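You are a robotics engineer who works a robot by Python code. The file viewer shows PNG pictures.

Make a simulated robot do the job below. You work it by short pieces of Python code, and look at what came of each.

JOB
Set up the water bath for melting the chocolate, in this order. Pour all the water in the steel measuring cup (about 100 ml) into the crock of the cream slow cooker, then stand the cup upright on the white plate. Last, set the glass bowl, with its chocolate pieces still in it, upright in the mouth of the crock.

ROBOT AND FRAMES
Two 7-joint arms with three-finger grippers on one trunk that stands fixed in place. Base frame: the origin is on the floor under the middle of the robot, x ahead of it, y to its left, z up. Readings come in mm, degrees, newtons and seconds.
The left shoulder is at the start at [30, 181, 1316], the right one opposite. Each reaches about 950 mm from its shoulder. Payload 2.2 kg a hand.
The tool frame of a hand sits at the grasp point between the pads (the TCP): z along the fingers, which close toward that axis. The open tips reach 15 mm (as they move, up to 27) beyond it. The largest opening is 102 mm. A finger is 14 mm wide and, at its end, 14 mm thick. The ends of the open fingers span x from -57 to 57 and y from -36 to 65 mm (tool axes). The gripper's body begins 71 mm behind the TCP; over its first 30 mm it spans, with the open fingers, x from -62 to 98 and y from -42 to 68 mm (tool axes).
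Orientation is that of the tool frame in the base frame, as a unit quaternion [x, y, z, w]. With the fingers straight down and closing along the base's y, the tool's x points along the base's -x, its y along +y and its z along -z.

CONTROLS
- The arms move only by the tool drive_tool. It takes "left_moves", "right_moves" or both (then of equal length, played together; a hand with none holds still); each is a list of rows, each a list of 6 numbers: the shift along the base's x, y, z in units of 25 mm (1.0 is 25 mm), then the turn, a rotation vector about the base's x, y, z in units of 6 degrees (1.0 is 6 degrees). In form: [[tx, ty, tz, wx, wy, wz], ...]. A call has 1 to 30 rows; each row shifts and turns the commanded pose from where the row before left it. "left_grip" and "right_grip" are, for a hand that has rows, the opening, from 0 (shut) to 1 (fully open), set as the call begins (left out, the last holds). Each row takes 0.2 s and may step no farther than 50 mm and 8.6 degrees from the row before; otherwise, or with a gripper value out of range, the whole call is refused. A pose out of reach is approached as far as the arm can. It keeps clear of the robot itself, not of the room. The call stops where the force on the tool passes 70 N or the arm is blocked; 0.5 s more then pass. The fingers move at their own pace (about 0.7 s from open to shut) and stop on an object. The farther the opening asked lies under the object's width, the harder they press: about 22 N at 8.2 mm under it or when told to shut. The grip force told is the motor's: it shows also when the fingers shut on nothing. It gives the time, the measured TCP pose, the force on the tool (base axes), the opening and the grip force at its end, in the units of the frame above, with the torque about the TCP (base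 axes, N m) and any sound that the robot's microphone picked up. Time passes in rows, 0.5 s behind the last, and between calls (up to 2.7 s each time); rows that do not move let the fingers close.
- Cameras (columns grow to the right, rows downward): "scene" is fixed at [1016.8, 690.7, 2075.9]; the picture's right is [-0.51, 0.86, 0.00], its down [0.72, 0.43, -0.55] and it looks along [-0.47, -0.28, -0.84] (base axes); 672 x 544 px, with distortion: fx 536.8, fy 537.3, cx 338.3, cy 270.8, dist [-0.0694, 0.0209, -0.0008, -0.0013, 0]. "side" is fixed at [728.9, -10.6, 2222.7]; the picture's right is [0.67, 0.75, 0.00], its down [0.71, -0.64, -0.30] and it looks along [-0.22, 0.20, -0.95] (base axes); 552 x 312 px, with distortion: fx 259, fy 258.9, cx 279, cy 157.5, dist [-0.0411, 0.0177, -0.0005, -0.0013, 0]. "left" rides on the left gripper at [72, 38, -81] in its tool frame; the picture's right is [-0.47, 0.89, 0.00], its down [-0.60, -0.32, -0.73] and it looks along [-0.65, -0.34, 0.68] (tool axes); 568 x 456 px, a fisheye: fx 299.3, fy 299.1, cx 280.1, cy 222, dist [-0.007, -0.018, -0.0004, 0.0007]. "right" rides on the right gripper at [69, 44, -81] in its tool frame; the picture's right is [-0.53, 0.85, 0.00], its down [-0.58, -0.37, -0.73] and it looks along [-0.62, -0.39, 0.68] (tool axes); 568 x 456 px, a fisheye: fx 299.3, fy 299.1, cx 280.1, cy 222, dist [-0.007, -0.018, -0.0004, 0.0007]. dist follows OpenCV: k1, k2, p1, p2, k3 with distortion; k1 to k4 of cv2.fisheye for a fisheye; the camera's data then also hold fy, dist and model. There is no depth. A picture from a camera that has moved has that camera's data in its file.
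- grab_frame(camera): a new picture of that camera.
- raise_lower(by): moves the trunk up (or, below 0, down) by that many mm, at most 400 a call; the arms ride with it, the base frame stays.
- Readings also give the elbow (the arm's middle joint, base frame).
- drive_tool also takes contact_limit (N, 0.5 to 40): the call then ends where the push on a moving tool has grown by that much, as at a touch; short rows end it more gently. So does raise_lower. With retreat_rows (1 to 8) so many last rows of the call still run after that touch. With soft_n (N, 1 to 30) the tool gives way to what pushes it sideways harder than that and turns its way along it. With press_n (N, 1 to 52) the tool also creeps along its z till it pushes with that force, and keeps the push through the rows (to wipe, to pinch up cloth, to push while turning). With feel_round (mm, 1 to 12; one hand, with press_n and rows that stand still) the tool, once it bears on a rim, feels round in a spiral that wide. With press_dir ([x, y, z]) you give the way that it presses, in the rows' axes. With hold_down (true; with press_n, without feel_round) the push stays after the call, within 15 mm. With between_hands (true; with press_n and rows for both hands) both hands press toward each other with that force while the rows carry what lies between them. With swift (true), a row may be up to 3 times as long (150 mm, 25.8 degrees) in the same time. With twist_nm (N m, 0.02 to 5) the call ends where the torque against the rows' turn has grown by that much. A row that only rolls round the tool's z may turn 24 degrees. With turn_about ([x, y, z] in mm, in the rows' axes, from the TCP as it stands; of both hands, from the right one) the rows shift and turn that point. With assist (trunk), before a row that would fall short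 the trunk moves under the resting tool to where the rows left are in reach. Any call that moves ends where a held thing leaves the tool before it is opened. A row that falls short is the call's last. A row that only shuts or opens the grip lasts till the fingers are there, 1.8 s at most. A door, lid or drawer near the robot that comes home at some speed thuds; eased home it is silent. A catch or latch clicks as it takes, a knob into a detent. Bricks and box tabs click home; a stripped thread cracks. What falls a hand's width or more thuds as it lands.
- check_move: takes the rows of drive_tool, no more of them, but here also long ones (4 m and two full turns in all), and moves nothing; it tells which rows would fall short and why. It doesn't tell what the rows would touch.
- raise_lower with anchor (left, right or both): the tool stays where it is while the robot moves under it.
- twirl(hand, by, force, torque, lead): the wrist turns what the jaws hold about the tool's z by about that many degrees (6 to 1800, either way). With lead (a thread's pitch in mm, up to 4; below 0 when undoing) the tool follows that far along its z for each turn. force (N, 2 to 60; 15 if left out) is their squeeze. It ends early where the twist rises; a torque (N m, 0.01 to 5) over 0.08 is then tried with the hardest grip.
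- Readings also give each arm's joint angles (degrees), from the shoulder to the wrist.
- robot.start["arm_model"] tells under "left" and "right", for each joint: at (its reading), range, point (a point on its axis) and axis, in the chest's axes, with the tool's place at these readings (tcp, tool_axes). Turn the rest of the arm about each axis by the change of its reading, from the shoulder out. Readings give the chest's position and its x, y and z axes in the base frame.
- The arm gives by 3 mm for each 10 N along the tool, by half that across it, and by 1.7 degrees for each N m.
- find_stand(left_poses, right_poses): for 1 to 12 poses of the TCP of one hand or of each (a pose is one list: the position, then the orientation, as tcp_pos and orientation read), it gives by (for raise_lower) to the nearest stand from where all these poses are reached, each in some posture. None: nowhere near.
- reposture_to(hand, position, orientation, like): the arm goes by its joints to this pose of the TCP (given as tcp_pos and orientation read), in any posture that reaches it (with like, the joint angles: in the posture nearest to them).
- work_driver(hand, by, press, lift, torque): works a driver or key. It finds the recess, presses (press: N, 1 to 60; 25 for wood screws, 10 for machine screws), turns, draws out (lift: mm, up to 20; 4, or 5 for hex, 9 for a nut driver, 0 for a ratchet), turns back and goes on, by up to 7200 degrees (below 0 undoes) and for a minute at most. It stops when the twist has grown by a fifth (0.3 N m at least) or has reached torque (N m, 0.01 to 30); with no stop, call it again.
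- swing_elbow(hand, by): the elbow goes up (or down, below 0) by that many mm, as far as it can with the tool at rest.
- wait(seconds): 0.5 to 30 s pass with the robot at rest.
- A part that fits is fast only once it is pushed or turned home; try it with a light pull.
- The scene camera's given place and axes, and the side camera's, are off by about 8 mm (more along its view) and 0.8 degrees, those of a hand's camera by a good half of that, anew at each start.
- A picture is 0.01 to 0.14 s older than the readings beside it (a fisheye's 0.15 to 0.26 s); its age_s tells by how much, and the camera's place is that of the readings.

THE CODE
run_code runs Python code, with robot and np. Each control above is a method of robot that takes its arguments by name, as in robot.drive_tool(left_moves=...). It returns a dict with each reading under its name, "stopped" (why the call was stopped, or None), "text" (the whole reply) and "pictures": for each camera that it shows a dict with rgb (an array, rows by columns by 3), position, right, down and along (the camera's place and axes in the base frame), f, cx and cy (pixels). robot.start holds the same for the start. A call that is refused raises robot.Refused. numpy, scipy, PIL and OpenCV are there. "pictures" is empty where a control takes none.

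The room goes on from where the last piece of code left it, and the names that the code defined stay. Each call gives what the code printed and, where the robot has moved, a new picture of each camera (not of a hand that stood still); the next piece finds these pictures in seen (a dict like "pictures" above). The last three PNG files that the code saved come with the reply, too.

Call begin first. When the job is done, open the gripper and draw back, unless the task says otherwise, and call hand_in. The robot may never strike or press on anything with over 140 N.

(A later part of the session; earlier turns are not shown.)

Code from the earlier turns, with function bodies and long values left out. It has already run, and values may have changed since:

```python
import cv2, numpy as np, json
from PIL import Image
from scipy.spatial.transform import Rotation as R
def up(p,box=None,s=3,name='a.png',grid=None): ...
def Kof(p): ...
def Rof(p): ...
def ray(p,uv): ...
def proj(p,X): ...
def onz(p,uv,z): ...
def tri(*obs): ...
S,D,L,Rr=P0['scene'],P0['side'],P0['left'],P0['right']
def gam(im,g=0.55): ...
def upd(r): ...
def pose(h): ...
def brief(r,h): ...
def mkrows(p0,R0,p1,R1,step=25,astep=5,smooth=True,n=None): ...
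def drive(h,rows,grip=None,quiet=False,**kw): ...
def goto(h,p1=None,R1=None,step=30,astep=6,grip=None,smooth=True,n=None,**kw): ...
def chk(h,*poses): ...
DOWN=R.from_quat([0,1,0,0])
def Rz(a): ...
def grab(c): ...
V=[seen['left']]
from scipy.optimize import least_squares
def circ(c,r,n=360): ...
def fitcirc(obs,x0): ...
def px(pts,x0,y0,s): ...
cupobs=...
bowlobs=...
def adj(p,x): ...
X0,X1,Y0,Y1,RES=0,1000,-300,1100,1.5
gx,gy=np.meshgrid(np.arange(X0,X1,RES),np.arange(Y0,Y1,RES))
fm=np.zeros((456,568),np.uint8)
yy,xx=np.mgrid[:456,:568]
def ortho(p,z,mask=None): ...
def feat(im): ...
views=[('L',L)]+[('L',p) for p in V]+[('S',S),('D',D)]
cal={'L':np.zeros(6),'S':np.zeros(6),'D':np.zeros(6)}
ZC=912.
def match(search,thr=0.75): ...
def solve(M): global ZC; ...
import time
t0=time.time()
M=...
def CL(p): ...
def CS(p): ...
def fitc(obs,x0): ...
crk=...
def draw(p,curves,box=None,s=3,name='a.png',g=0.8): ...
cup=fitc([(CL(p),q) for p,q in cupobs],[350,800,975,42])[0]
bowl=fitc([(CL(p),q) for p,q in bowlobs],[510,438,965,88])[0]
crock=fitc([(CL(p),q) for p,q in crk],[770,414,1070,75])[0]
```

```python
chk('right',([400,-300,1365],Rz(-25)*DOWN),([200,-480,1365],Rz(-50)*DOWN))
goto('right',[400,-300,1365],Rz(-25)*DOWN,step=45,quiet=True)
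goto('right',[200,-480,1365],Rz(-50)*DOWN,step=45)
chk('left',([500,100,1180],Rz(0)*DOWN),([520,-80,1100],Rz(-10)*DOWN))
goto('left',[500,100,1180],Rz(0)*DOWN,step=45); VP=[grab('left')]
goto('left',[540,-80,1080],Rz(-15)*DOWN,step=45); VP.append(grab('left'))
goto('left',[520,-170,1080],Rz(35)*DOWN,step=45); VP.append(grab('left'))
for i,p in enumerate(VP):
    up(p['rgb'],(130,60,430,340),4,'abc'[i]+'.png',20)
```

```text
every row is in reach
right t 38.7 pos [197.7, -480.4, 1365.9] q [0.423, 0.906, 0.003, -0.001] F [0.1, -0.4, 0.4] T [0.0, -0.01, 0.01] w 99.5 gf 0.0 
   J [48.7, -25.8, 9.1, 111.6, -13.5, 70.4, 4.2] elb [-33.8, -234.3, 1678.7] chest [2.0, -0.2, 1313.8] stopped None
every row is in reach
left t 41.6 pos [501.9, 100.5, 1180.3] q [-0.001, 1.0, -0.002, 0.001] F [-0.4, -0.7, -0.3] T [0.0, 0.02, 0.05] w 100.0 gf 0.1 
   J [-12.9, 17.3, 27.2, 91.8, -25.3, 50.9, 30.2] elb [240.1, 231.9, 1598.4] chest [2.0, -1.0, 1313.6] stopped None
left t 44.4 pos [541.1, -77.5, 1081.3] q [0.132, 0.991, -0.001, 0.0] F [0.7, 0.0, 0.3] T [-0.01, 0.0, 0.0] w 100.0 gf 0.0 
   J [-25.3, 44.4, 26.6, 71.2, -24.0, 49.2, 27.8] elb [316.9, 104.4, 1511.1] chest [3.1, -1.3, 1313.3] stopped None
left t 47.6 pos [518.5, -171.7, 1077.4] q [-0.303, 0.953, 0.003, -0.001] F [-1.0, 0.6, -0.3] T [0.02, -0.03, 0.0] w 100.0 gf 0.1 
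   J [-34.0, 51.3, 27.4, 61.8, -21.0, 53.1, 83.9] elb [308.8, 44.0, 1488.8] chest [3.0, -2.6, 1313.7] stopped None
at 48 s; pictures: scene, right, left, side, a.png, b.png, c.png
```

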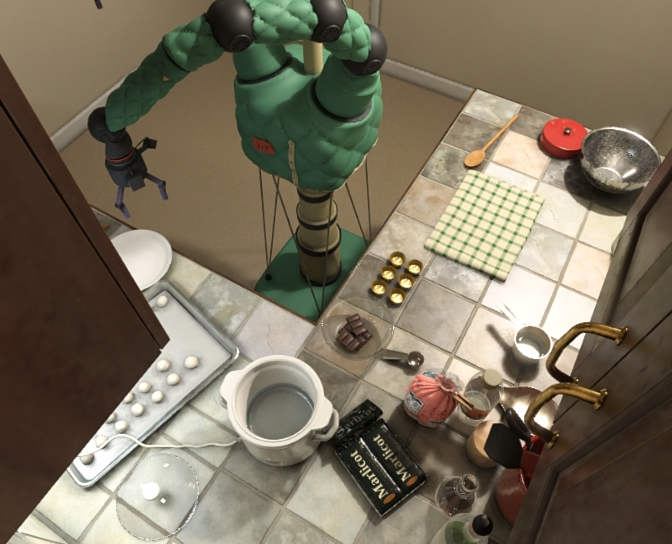

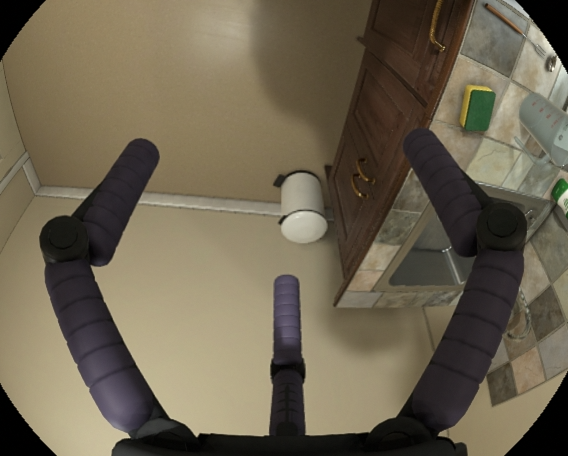

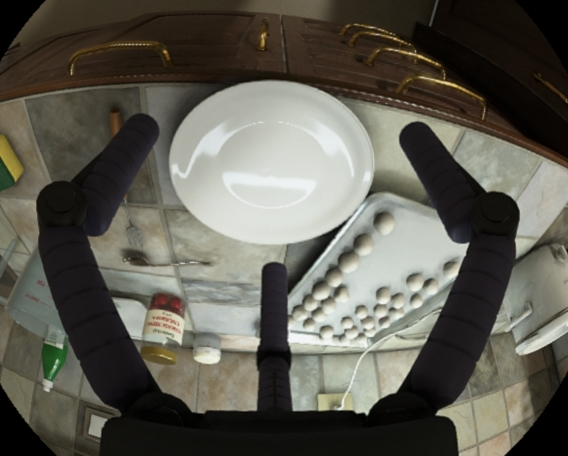

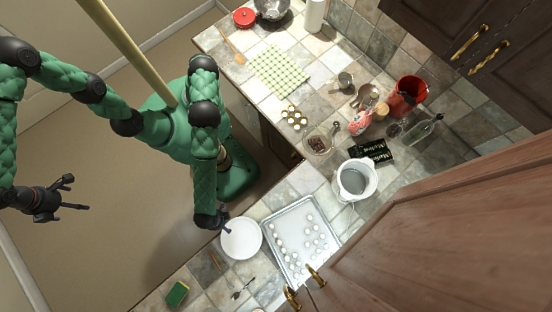

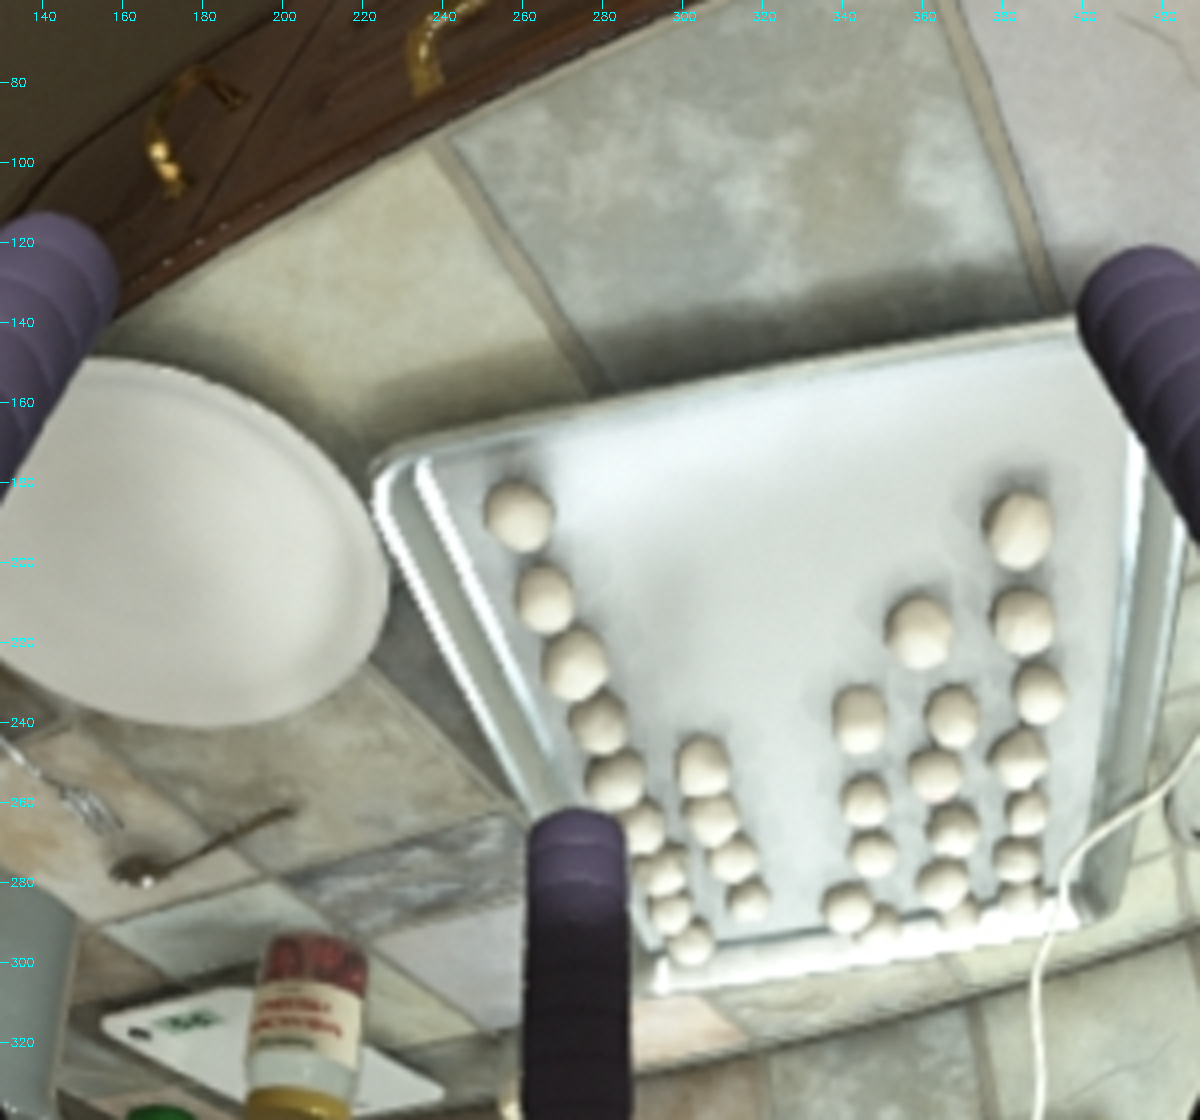

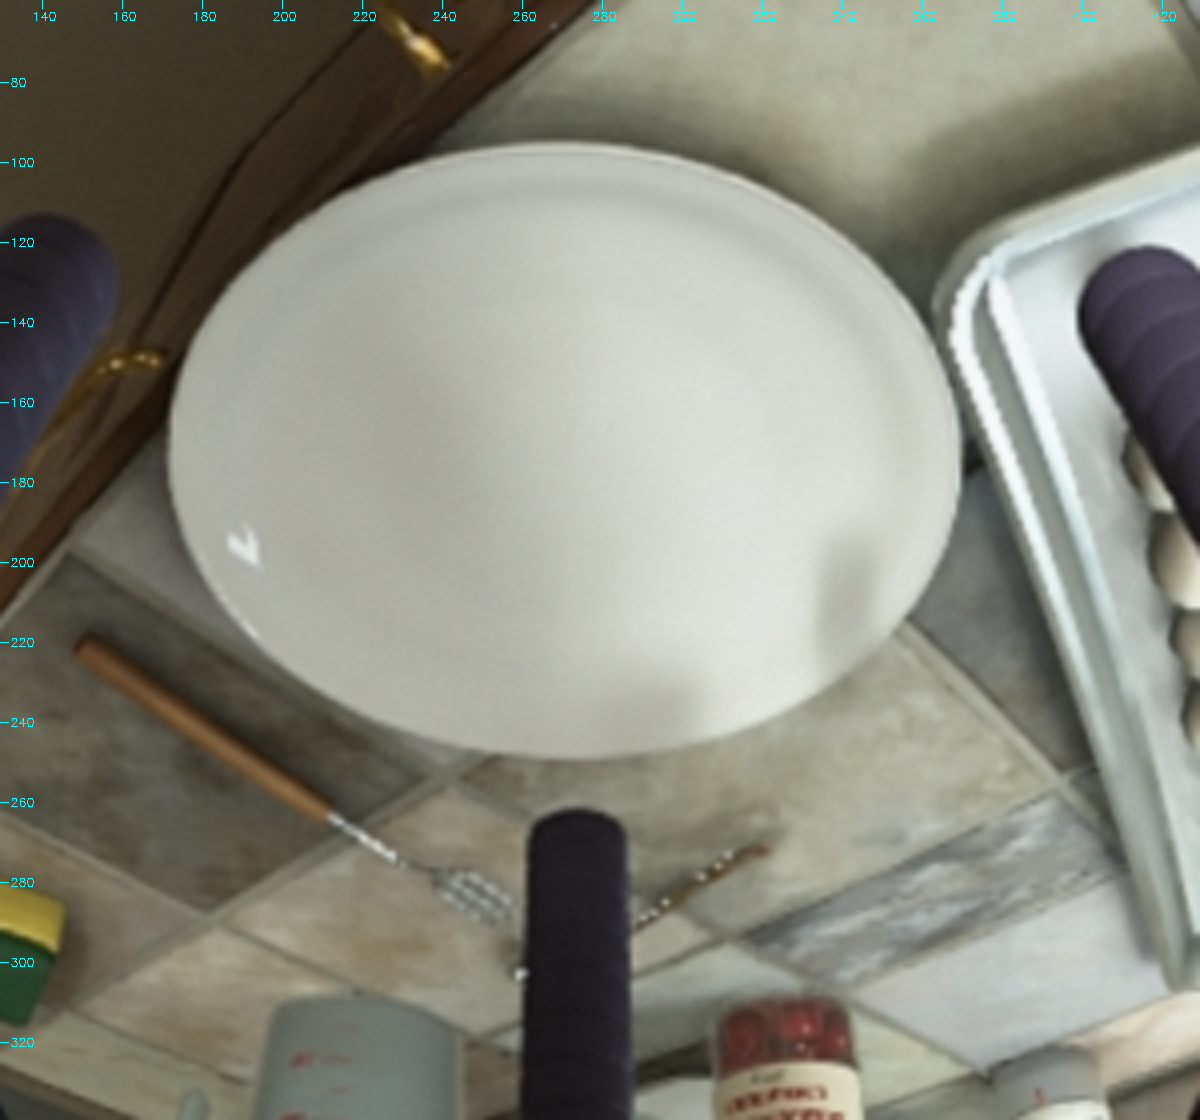

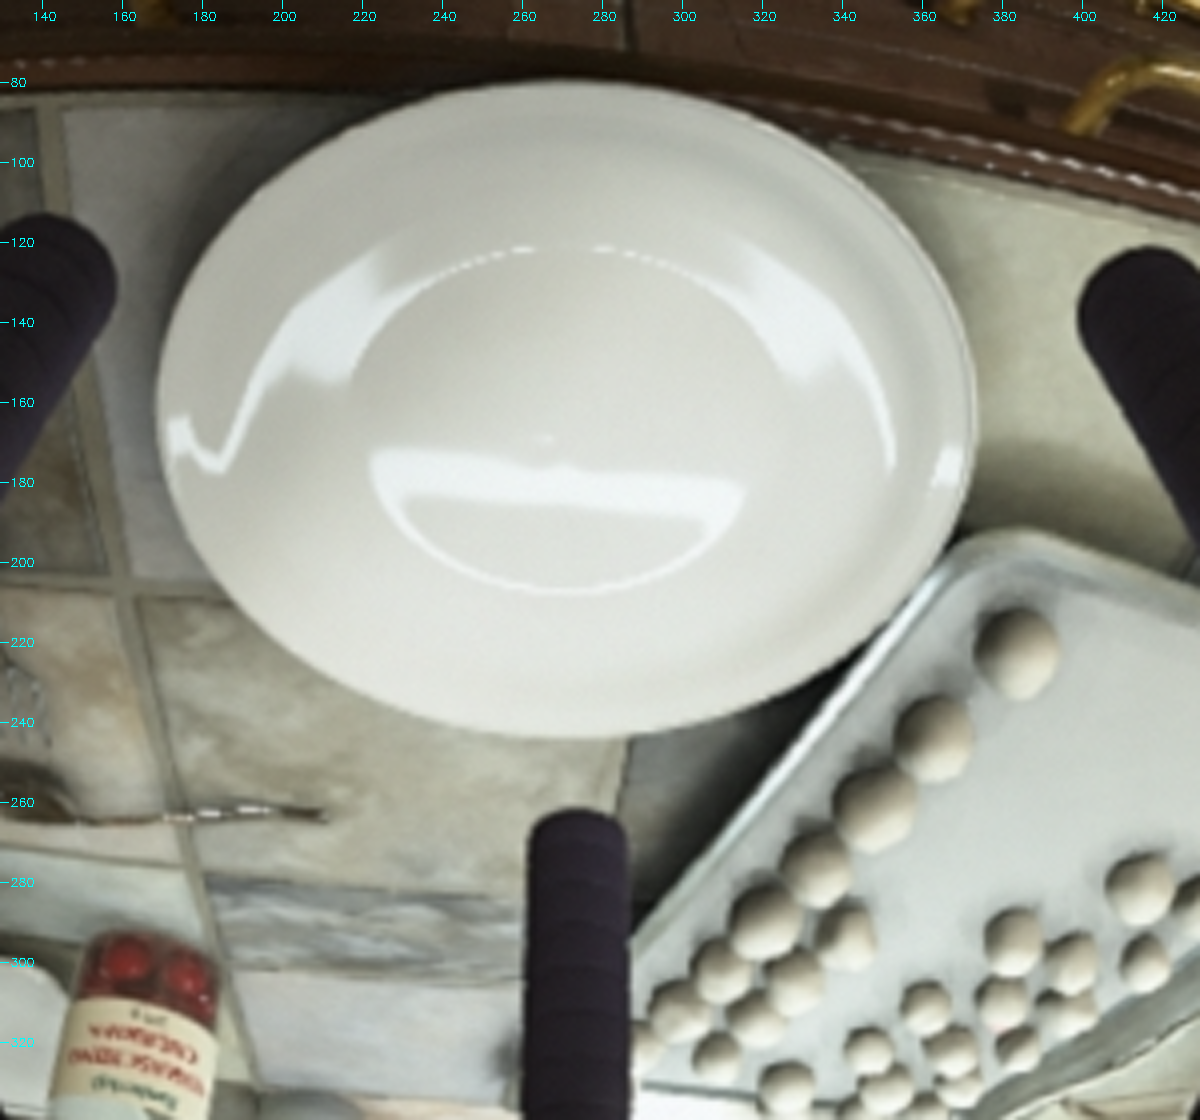

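```python
plobs=[(VP[0],px([(100,357),(260,402),(388,580),(330,690),(200,726),(20,680)],130,60,4)),
(VP[1],px([(168,440),(560,141),(962,450),(570,759),(300,220),(820,216),(280,660),(860,663)],130,60,4)),
(VP[2],px([(157,410),(570,80),(977,410),(570,738),(280,178),(860,172),(270,650),(860,650)],130,60,4))]
plate,e=fitc([(CL(p),q) for p,q in plobs],[608,-149,935,100]); print(plate,e)
print('plate centre on z918',onz(CL(VP[2]),px([(546,438)],130,60,4)[0],918))
ALPHA=197.; DG=12.
def pourR(th,al=None):
    al=ALPHA if al is None else al
    a=np.array([np.cos(np.radians(al)),np.sin(np.radians(al)),0]); ax=np.cross([0,0,1],a)
    return R.from_rotvec(ax*th,degrees=True)*Rz(al-270)*DOWN
def pourpose(th,off,zl):
    a=np.array([np.cos(np.radians(ALPHA)),np.sin(np.radians(ALPHA)),0])
    lip=np.array([crock[0],crock[1],zl])+a*off; Rt=pourR(th)
    return lip-Rt.apply([0,-43,-DG]),Rt
sched=[(0,170,1170),(12,90,1165),(24,20,1152),(34,5,1142),(50,-3,1127),(65,-8,1118),(80,-10,1118),(92,-10,1125),(105,-10,1145)]
goto('left',[500,100,1190],Rz(-10)*DOWN,step=45,quiet=True)
goto('left',*pourpose(*sched[0]),step=45)
chk('left',*[pourpose(*s) for s in sched[1:]])
for s in sched: print(s,pourpose(*s)[0])
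```

```text
[ 617.642 -162.19   935.277  100.177] 1.176296149894327
plate centre on z918 [ 619.359 -168.051  918.   ]
left t 55.0 pos [655.3, 371.2, 1155.8] q [0.592, 0.806, -0.001, 0.001] F [-0.4, 0.3, -0.5] T [0.0, 0.0, -0.01] w 100.0 gf 0.0 
   J [13.8, 45.6, 5.5, 59.1, -21.2, 66.2, -78.5] elb [323.4, 323.3, 1493.7] chest [3.1, 0.6, 1312.1] stopped None
left hand would fall short: row 6, 7, 8 (row 6: joint 4, 5 at its end (1 is at the shoulder); short by 4.0 mm and 6.0 degrees; another posture of the arm reaches the last pose; with assist the robot looks for a place from which the rows are in reach)
(0, 170, 1170) [ 658.298  369.837 1158.   ]
(12, 90, 1165) [ 736.29   393.681 1162.202]
(24, 20, 1152) [ 802.856  414.033 1158.527]
(34, 5, 1142) [ 815.475  417.891 1156.097]
(50, -3, 1127) [ 817.841  418.614 1152.226]
(65, -8, 1118) [ 815.178  417.8   1151.9  ]
(80, -10, 1118) [ 807.754  415.53  1158.263]
(92, -10, 1125) [ 799.345  412.96  1168.393]
(105, -10, 1145) [ 789.753  410.027 1189.641]
at 55 s; pictures: scene, left, side
```

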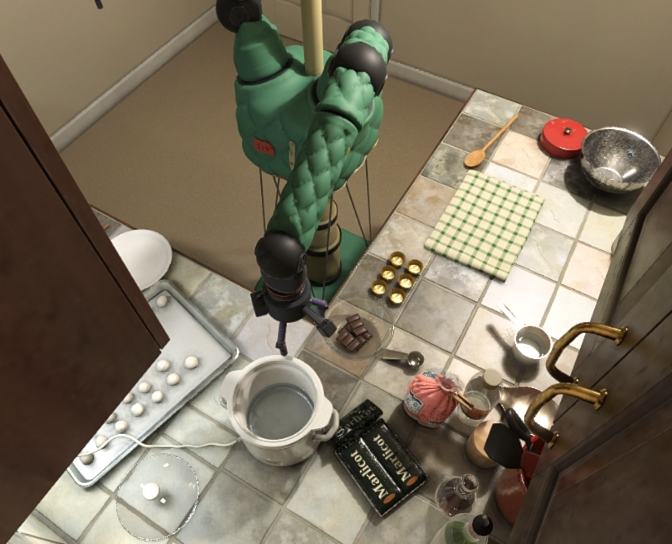

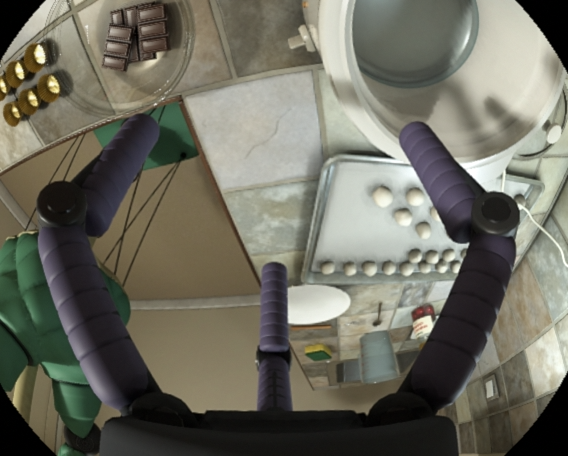

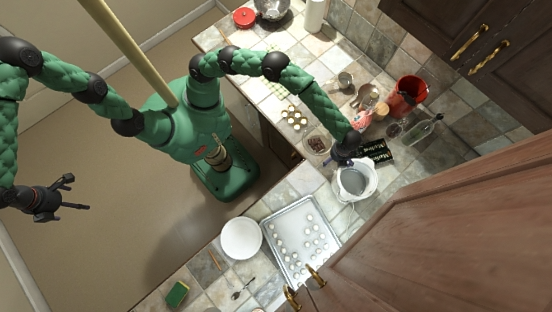

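```python
def interp_sched(sc,ths):
    sc=np.array(sc,float)
    from scipy.interpolate import PchipInterpolator
    f=PchipInterpolator(sc[:,0],sc[:,1:]); return [(t,*f(t)) for t in ths]
sched=[(0,190,1170),(12,110,1165),(24,40,1152),(34,10,1142),(50,-3,1127),(65,-8,1118),(80,-10,1118),(92,-10,1125),(105,-10,1145),(112,-10,1158)]
for ALPHA in (150,165,180,210,220,230,240):
    print(ALPHA,end=' ')
    chk('left',*[pourpose(*s) for s in interp_sched(sched,np.arange(0,113,4))])
```

```text
150 left hand would fall short: row 17, 18, 19, 20, 21, 22, 23, 24, 25, 26, 27, 28, 29 (row 17: joint 4, 7 at its end (1 is at the shoulder); short by 3.0 mm and 5.0 degrees; another posture of the arm reaches the last pose; with assist the robot looks for a place from which the rows are in reach)
165 left hand would fall short: row 18, 19, 20, 21, 22, 23, 24, 25, 26, 27, 28, 29 (row 18: joint 4, 7 at its end (1 is at the shoulder); short by 4.0 mm and 5.0 degrees; another posture of the arm reaches the last pose; with assist the robot looks for a place from which the rows are in reach)
180 left hand would fall short: row 19, 20, 21, 22, 23, 24, 25, 26, 27, 28, 29 (row 19: joint 4, 7 at its end (1 is at the shoulder); short by 4.0 mm and 7.0 degrees; another posture of the arm reaches the last pose; with assist the robot looks for a place from which the rows are in reach)
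210 left hand would fall short: row 26, 27, 28, 29 (row 26: joint 4, 5 at its end (1 is at the shoulder); short by 6.0 mm and 5.0 degrees; another posture of the arm reaches the last pose; with assist the robot looks for a place from which the rows are in reach)
220 every row is in reach
230 every row is in reach
240 every row is in reach
at 55 s; pictures: scene, side
```

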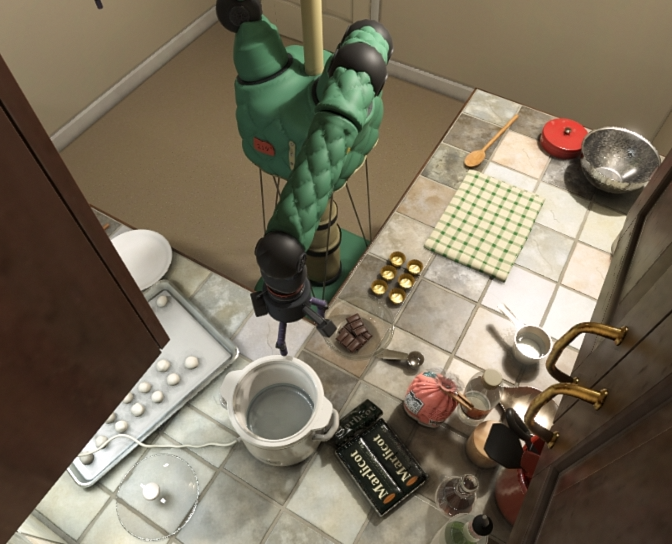

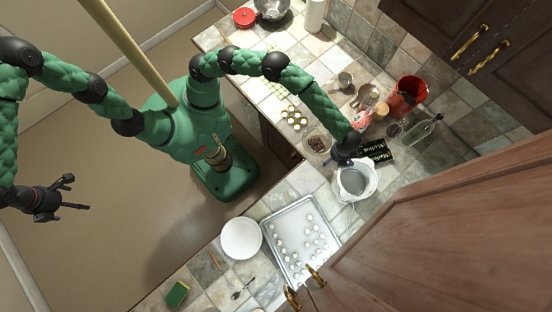

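```python
ALPHA=230.
def pathrows(h,poses):
    p0,R0=pose(h); rows=[]
    for p1,R1 in poses:
        rows+=mkrows(p0,R0,p1,R1,smooth=False,n=1); p0,R0=np.array(p1,float),R1
    return rows
def err(h,p1,R1):
    p,Rm=pose(h); return np.round(p-p1,1),np.round((Rm*R1.inv()).as_rotvec(degrees=True),1)
def pp(th,dz=0):
    s=interp_sched(sched,[th])[0]; return pourpose(s[0],s[1],s[2]+dz)
goto('left',*pp(0,20))
for a,b in [(0,24),(24,40),(40,60),(60,84),(84,108)]:
    ths=np.arange(a+2,b+.1,2 if a==0 else 4) if a==0 else np.arange(a+4,b+.1,4)
    r=drive('left',pathrows('left',[pp(t,20) for t in ths])); print(b,err('left',*pp(b,20)))
```

```text
left t 57.2 pos [686.9, 293.3, 1180.2] q [0.345, 0.938, 0.0, -0.003] F [1.1, -0.1, 0.4] T [0.01, -0.01, 0.01] w 100.0 gf 0.1 
   J [6.2, 49.6, 4.8, 53.2, -21.3, 71.5, -39.9] elb [347.1, 282.0, 1488.5] chest [3.3, 0.1, 1312.1] stopped None
left t 60.9 pos [782.8, 409.7, 1177.2] q [0.333, 0.92, 0.193, 0.073] F [-0.4, 0.2, 0.4] T [0.03, -0.04, -0.01] w 100.0 gf 0.1 
   J [10.1, 63.8, -0.8, 34.3, -37.8, 62.5, -40.9] elb [375.8, 285.4, 1413.6] chest [3.4, 0.4, 1312.1] stopped None
24 (array([ 0.4, -0.5, -1.3]), array([-0.4, -0.1,  0.1]))
left t 62.2 pos [803.5, 434.7, 1175.9] q [0.319, 0.883, 0.323, 0.118] F [-0.5, -0.6, 0.3] T [-0.01, 0.0, -0.04] w 100.0 gf 0.1 
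   J [10.1, 57.2, 7.9, 41.1, -59.8, 48.0, -22.9] elb [368.1, 287.5, 1428.3] chest [3.4, 0.5, 1312.1] stopped None
40 (array([-0.2, -0.8,  1.4]), array([ 0.1, -0.3,  0.2]))
left t 63.8 pos [804.8, 437.8, 1170.6] q [0.301, 0.812, 0.47, 0.171] F [-0.5, -0.7, -0.1] T [0.01, -0.01, -0.02] w 100.0 gf 0.1 
   J [9.5, 48.0, 25.6, 44.6, -99.2, 44.1, 12.8] elb [356.4, 280.9, 1427.0] chest [3.2, 0.3, 1312.1] stopped None
60 (array([ 0.2,  1.2, -0.2]), array([ 0.2,  0.2, -0.5]))
left t 66.3 pos [796.3, 426.9, 1180.0] q [0.253, 0.7, 0.627, 0.229] F [0.0, 0.2, 0.2] T [0.01, 0.03, 0.03] w 100.0 gf 0.0 
   J [9.5, 47.2, 39.2, 40.1, -132.3, 59.5, 40.4] elb [352.1, 266.2, 1388.5] chest [3.2, 0.2, 1312.1] stopped None
84 (array([-0.4, -0.3, -0.6]), array([-0.3, -0. ,  0.1]))
left t 68.0 pos [785.5, 413.7, 1215.8] q [0.201, 0.55, 0.763, 0.274] F [-0.4, 0.7, 0.0] T [-0.02, 0.0, 0.02] w 100.0 gf 0.0 
   J [11.0, 53.5, 42.3, 33.3, -152.6, 78.3, 49.4] elb [357.6, 259.0, 1343.9] chest [3.3, 0.2, 1312.1] stopped None
108 (array([0.5, 0.5, 0.9]), array([0.4, 0. , 0.3]))
at 68 s; pictures: scene, left, side
```

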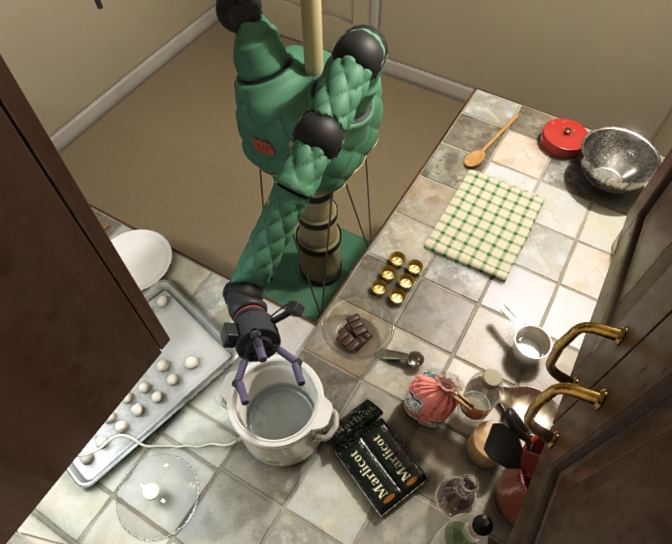

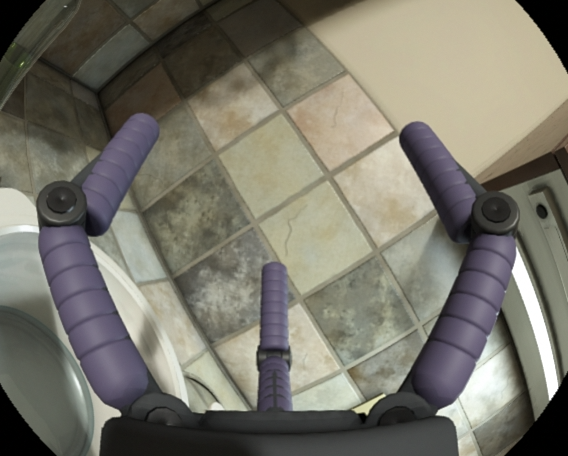

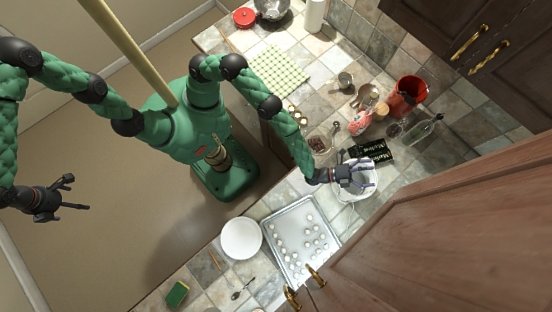

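```python
r=drive('left',pathrows('left',[pp(t,20) for t in list(np.arange(104,23,-4))+list(np.arange(22,-1,-2))]))
goto('left',[450,450,1200],Rz(20)*DOWN,step=45,quiet=True)
goto('left',[340,760,1120],Rz(92)*DOWN,step=45)
goto('left',[346.5,808.4,1020],Rz(92)*DOWN,step=25)
p=grab('left'); VC=[p]
draw(CL(p),[circ(cup,cup[3],60),circ([cup[0],cup[1],913],34,40)],None,2,'a.png')
```

```text
left t 75.7 pos [683.7, 293.5, 1177.7] q [0.34, 0.941, 0.001, 0.002] F [-0.1, -0.1, 0.4] T [0.0, 0.0, -0.03] w 100.0 gf 0.1 
   J [6.4, 48.5, 5.7, 54.4, -21.2, 70.1, -39.0] elb [340.5, 285.8, 1493.2] chest [3.1, 0.1, 1312.1] stopped None
left t 83.8 pos [339.4, 758.6, 1121.1] q [0.718, -0.696, 0.0, 0.002] F [0.1, 0.3, 0.1] T [-0.01, 0.03, 0.03] w 100.0 gf 0.0 
   J [59.7, 36.9, 5.0, 59.2, -11.3, 62.0, 35.9] elb [163.8, 489.9, 1480.8] chest [2.3, 1.1, 1313.0] stopped None
left t 85.7 pos [347.0, 809.1, 1019.4] q [0.72, -0.694, 0.0, -0.001] F [-0.3, 0.1, -0.1] T [-0.02, -0.03, 0.0] w 100.0 gf 0.1 
   J [62.7, 58.0, 0.5, 39.4, -9.9, 64.3, 32.3] elb [186.0, 522.4, 1367.6] chest [2.4, 1.5, 1313.0] stopped None
at 86 s; pictures: scene, left, side, a.png
```

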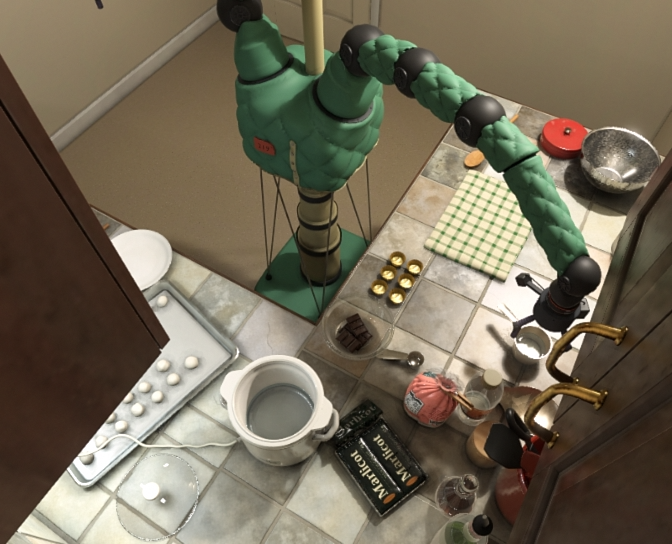

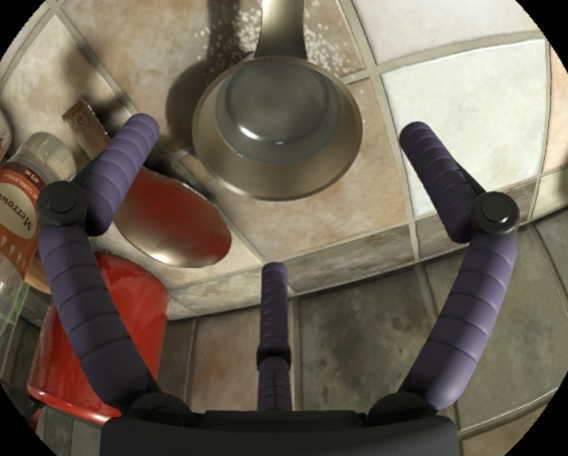

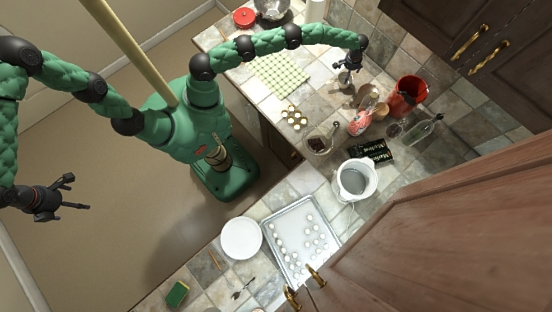

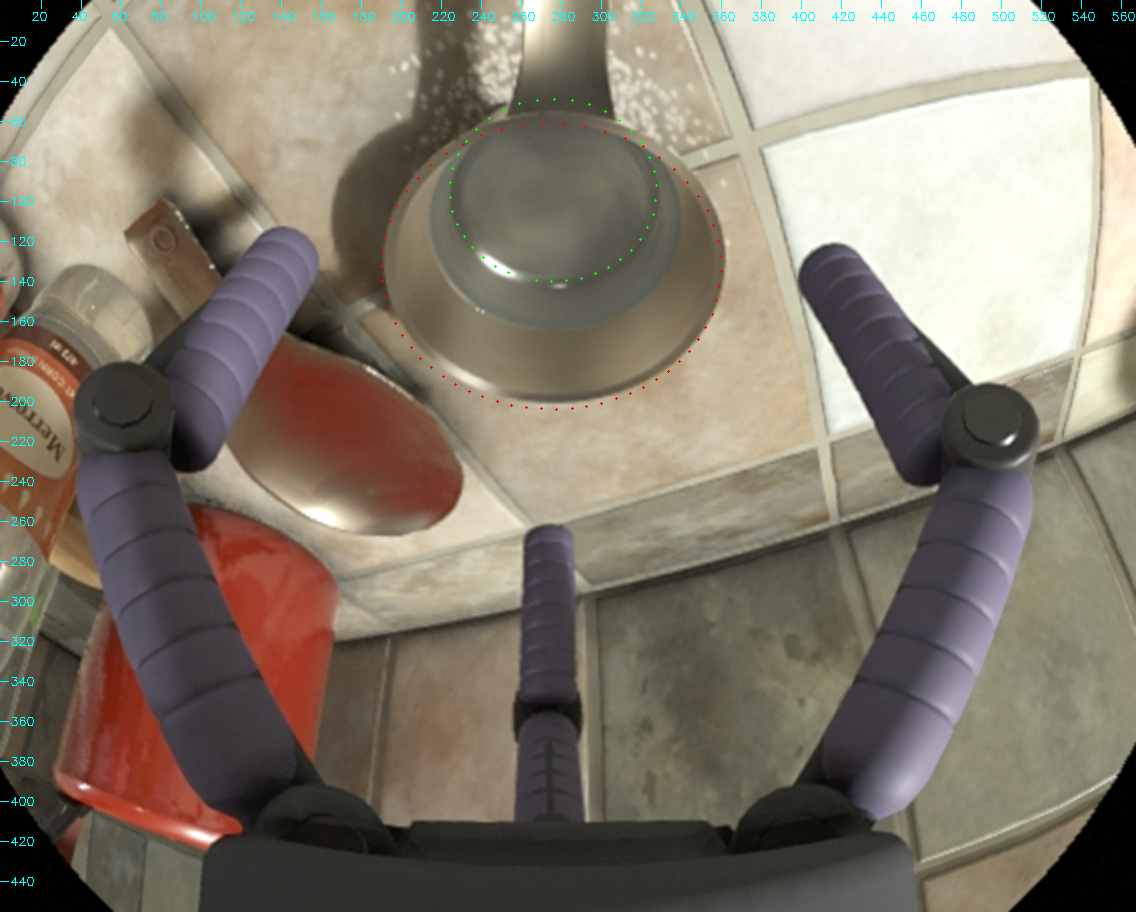

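```python
def fingers(h,r,zs):
    p0,R0=pose(h)
    return [p0+R0.apply(np.array([[r*np.cos(a),r*np.sin(a),z] for z in zs])) for a in np.radians([90,210,330])]
print([proj(p,f) for f in fingers('left',57,[8,0,-20])])
print([proj(CL(p),f) for f in fingers('left',57,[8,0,-20])])
o=px([(385,265),(725,265),(555,111),(555,402),(430,165),(680,165),(430,360),(680,360)],0,0,2)
print(fitc([(CL(a),q) for a,q in cupobs+[(p,o)]],cup))
print(fitc([(a,q) for a,q in cupobs+[(p,o)]],cup))
print(fitc([(CL(p),o)],cup))
c=up(gam(p['rgb'],0.7),(20,90,300,300),4,'a.png',20)
c=up(gam(p['rgb'],0.7),(250,90,530,300),4,'b.png',20)
```

```text
[array([[411.724, 148.453],
       [418.997, 160.91 ],
       [439.764, 199.307]]), array([[273.168, 275.792],
       [272.939, 288.279],
       [272.352, 322.258]]), array([[144.497, 139.314],
       [136.701, 151.439],
       [114.258, 189.141]])]
[array([[411.962, 151.42 ],
       [419.391, 164.733],
       [440.464, 205.744]]), array([[271.392, 278.044],
       [271.194, 290.814],
       [270.706, 325.435]]), array([[138.221, 144.033],
       [130.22 , 157.098],
       [107.446, 197.61 ]])]
(array([344.931, 806.854, 970.613,  42.695]), np.float64(1.123285843799399))
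(array([346.617, 806.978, 968.151,  43.652]), np.float64(1.211386969741496))
(array([ 1213.169,  2546.116, -2116.966,  1083.601]), np.float64(1.0341788735975752))
at 86 s; pictures: a.png, b.png
```

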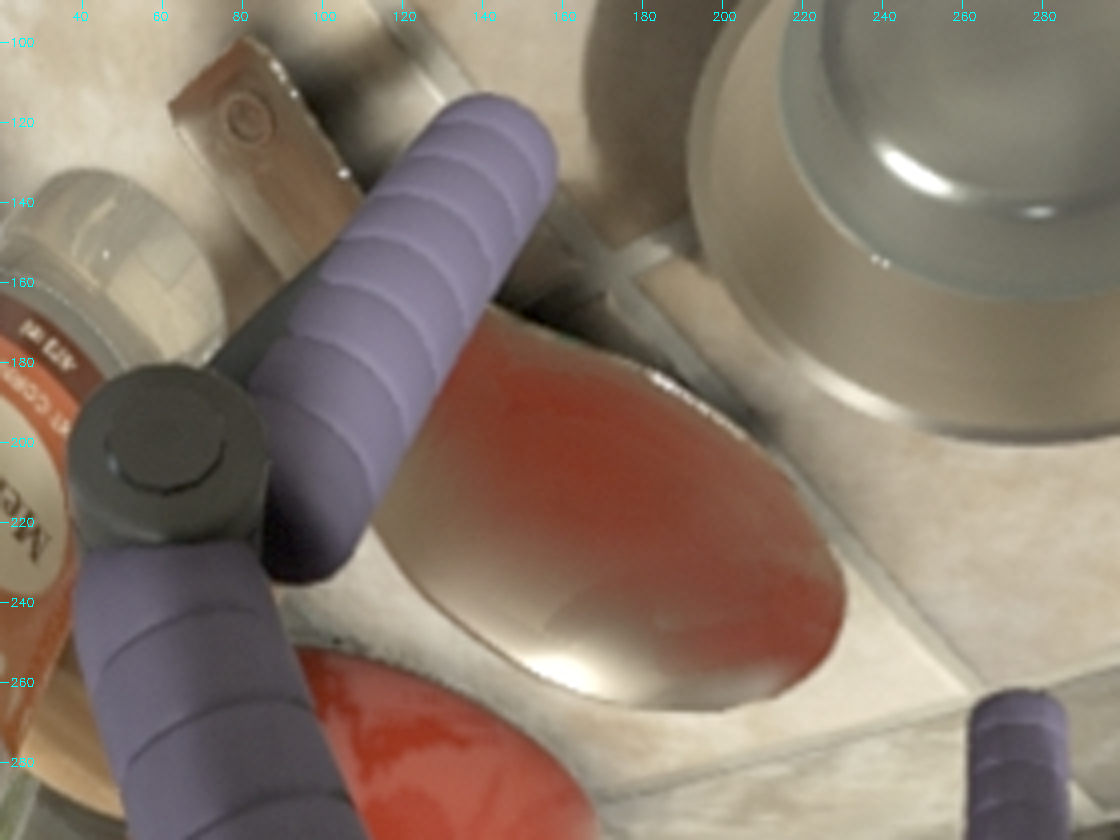

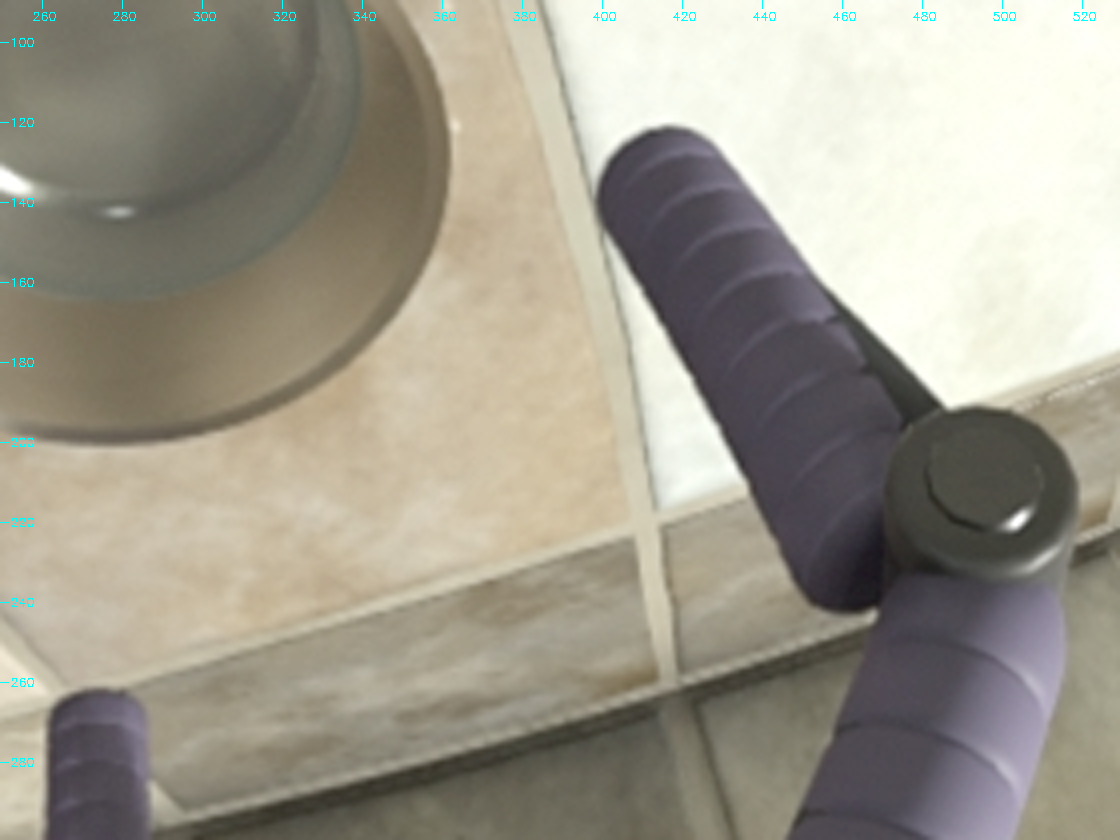

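```python
cup=np.array([345.5,807,970,43.])
r=goto('left',[cup[0],cup[1],993],Rz(92)*DOWN,step=10,contact_limit=4)
p=grab('left'); draw(CL(p),[circ(cup,cup[3],60)],None,2,'a.png')
r=goto('left',[cup[0],cup[1],958],Rz(92)*DOWN,step=8,contact_limit=3)
r=upd(robot.wait(seconds=2)); brief(r,'left'); F0=np.array(r['left_contact_force'])
```

```text
left t 87.3 pos [345.8, 806.0, 993.7] q [0.72, -0.694, 0.001, 0.0] F [0.1, -0.3, 0.4] T [-0.02, 0.01, 0.0] w 100.0 gf 0.2 
   J [63.1, 59.8, 1.3, 38.8, -10.0, 62.2, 32.3] elb [184.9, 522.5, 1349.7] chest [2.3, 1.5, 1313.0] stopped None
left t 89.4 pos [345.1, 806.7, 957.7] q [0.72, -0.694, 0.001, 0.0] F [0.5, 0.0, 0.4] T [-0.02, -0.01, 0.02] w 100.0 gf 0.0 
   J [63.6, 65.0, 0.5, 34.9, -9.8, 61.6, 31.9] elb [186.6, 522.3, 1320.2] chest [2.4, 1.6, 1312.9] stopped None
left t 91.4 pos [345.0, 806.8, 957.9] q [0.72, -0.694, 0.0, -0.001] F [0.8, 0.0, 0.8] T [0.02, 0.04, 0.0] w 100.0 gf 0.0 
   J [63.6, 65.0, 0.6, 34.9, -9.8, 61.5, 31.9] elb [190.0, 521.5, 1318.3] chest [2.4, 1.5, 1313.0] stopped None
at 91 s; pictures: scene, left, side, a.png
```

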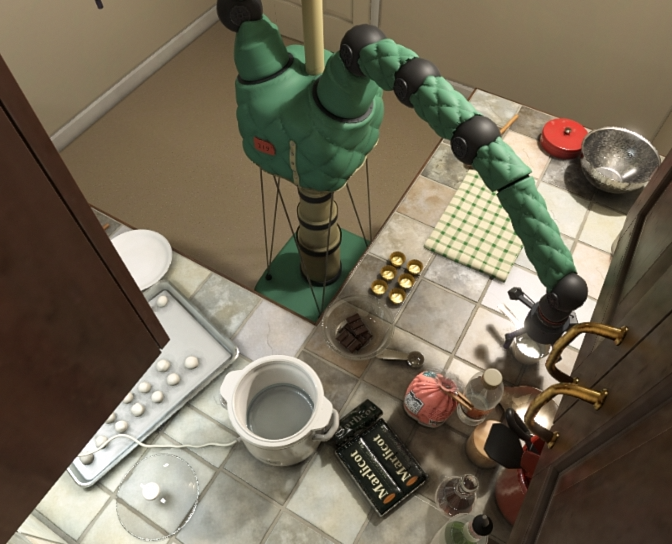

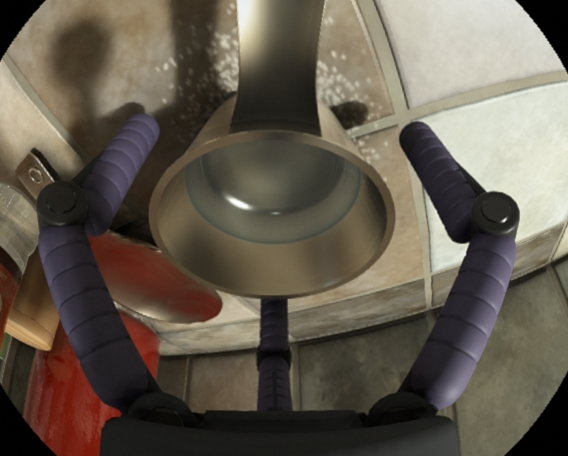

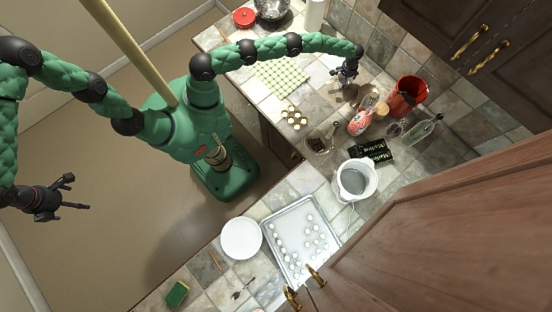

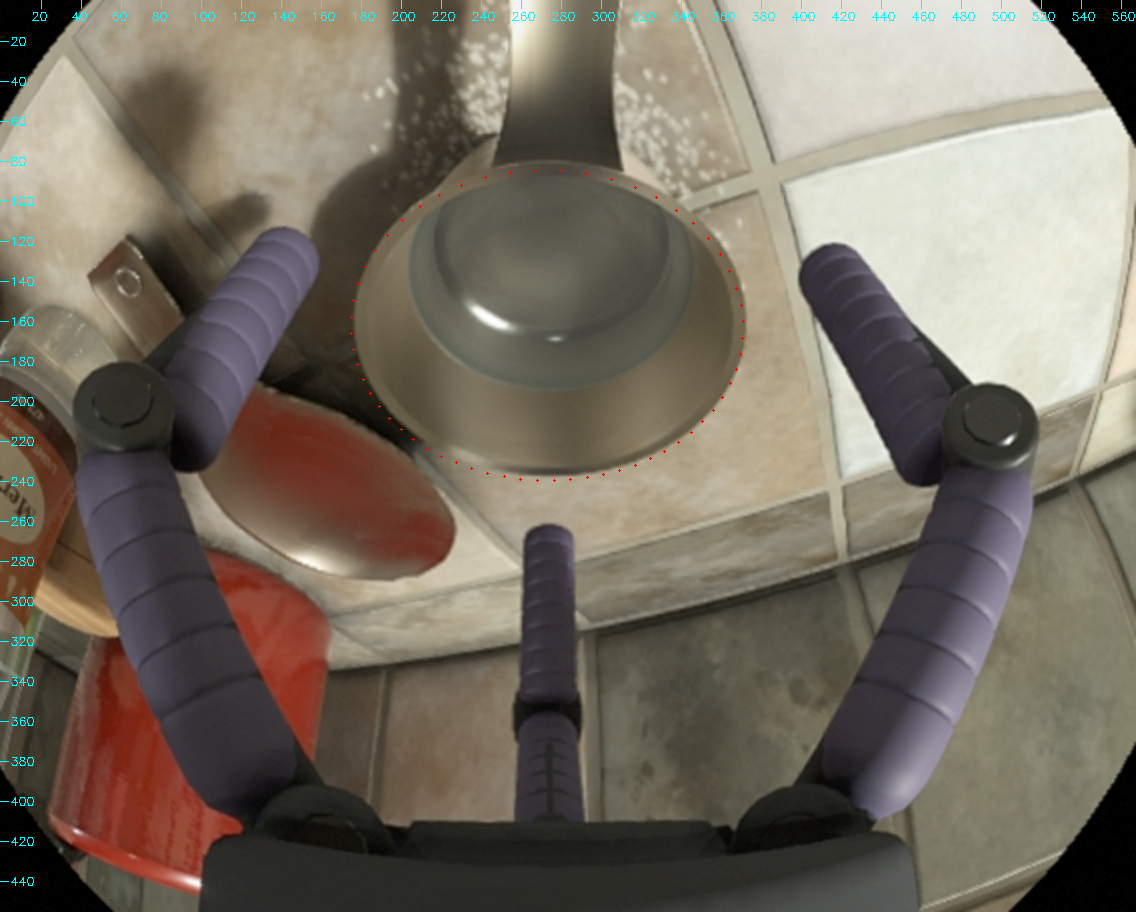

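```python
Z=[[0.]*6]
drive('left',Z*2,grip=0.89)
drive('left',Z*2,grip=0.82)
drive('left',Z*3,grip=0.72)
pg=grab('left'); pose_g=pose('left')
goto('left',pose('left')[0]+[0,0,30],n=8)
r=upd(robot.wait(seconds=2)); brief(r,'left')
pl=grab('left')
Image.fromarray(np.hstack([up(pg,(100,80,450,340),2,None,20),up(pl,(100,80,450,340),2,None,20)])).save('a.png')
```

```text
left t 92.3 pos [346.2, 807.1, 958.0] q [0.718, -0.696, 0.0, -0.001] F [0.2, 0.7, 0.5] T [-0.01, -0.02, 0.0] w 88.8 gf 0.0 
   J [63.5, 65.3, 0.4, 34.6, -9.9, 61.8, 31.4] elb [187.6, 522.3, 1318.2] chest [2.4, 1.5, 1313.0] stopped None
left t 93.3 pos [345.7, 807.4, 957.9] q [0.718, -0.696, 0.0, 0.0] F [0.4, -0.2, -0.2] T [-0.04, -0.02, -0.05] w 82.0 gf 0.5 
   J [63.6, 65.5, 0.3, 34.4, -9.9, 62.0, 31.4] elb [187.6, 522.3, 1318.2] chest [2.4, 1.4, 1313.0] stopped None
left t 94.5 pos [343.6, 807.2, 959.1] q [0.718, -0.696, -0.005, 0.0] F [-1.3, -0.6, 0.1] T [-0.01, 0.04, 0.04] w 79.8 gf 19.5 
   J [63.4, 64.7, 0.8, 35.3, -10.6, 61.3, 32.0] elb [189.9, 523.7, 1318.2] chest [2.3, 1.4, 1313.0] stopped None
left t 96.5 pos [345.7, 808.1, 987.1] q [0.717, -0.697, -0.004, 0.0] F [-0.2, -0.1, 1.5] T [-0.03, -0.01, 0.01] w 81.7 gf 13.1 
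   J [63.0, 60.6, 1.2, 38.0, -10.5, 62.2, 32.1] elb [185.6, 522.0, 1346.6] chest [2.4, 1.5, 1313.0] stopped None
left t 98.5 pos [345.7, 808.1, 987.2] q [0.717, -0.697, -0.004, 0.0] F [-0.1, 0.0, 0.6] T [0.02, 0.0, 0.0] w 81.3 gf 21.4 
   J [63.0, 60.6, 1.3, 38.1, -10.6, 62.2, 32.2] elb [185.7, 520.5, 1348.3] chest [2.4, 1.5, 1313.0] stopped None
at 99 s; pictures: scene, left, side, a.png
```

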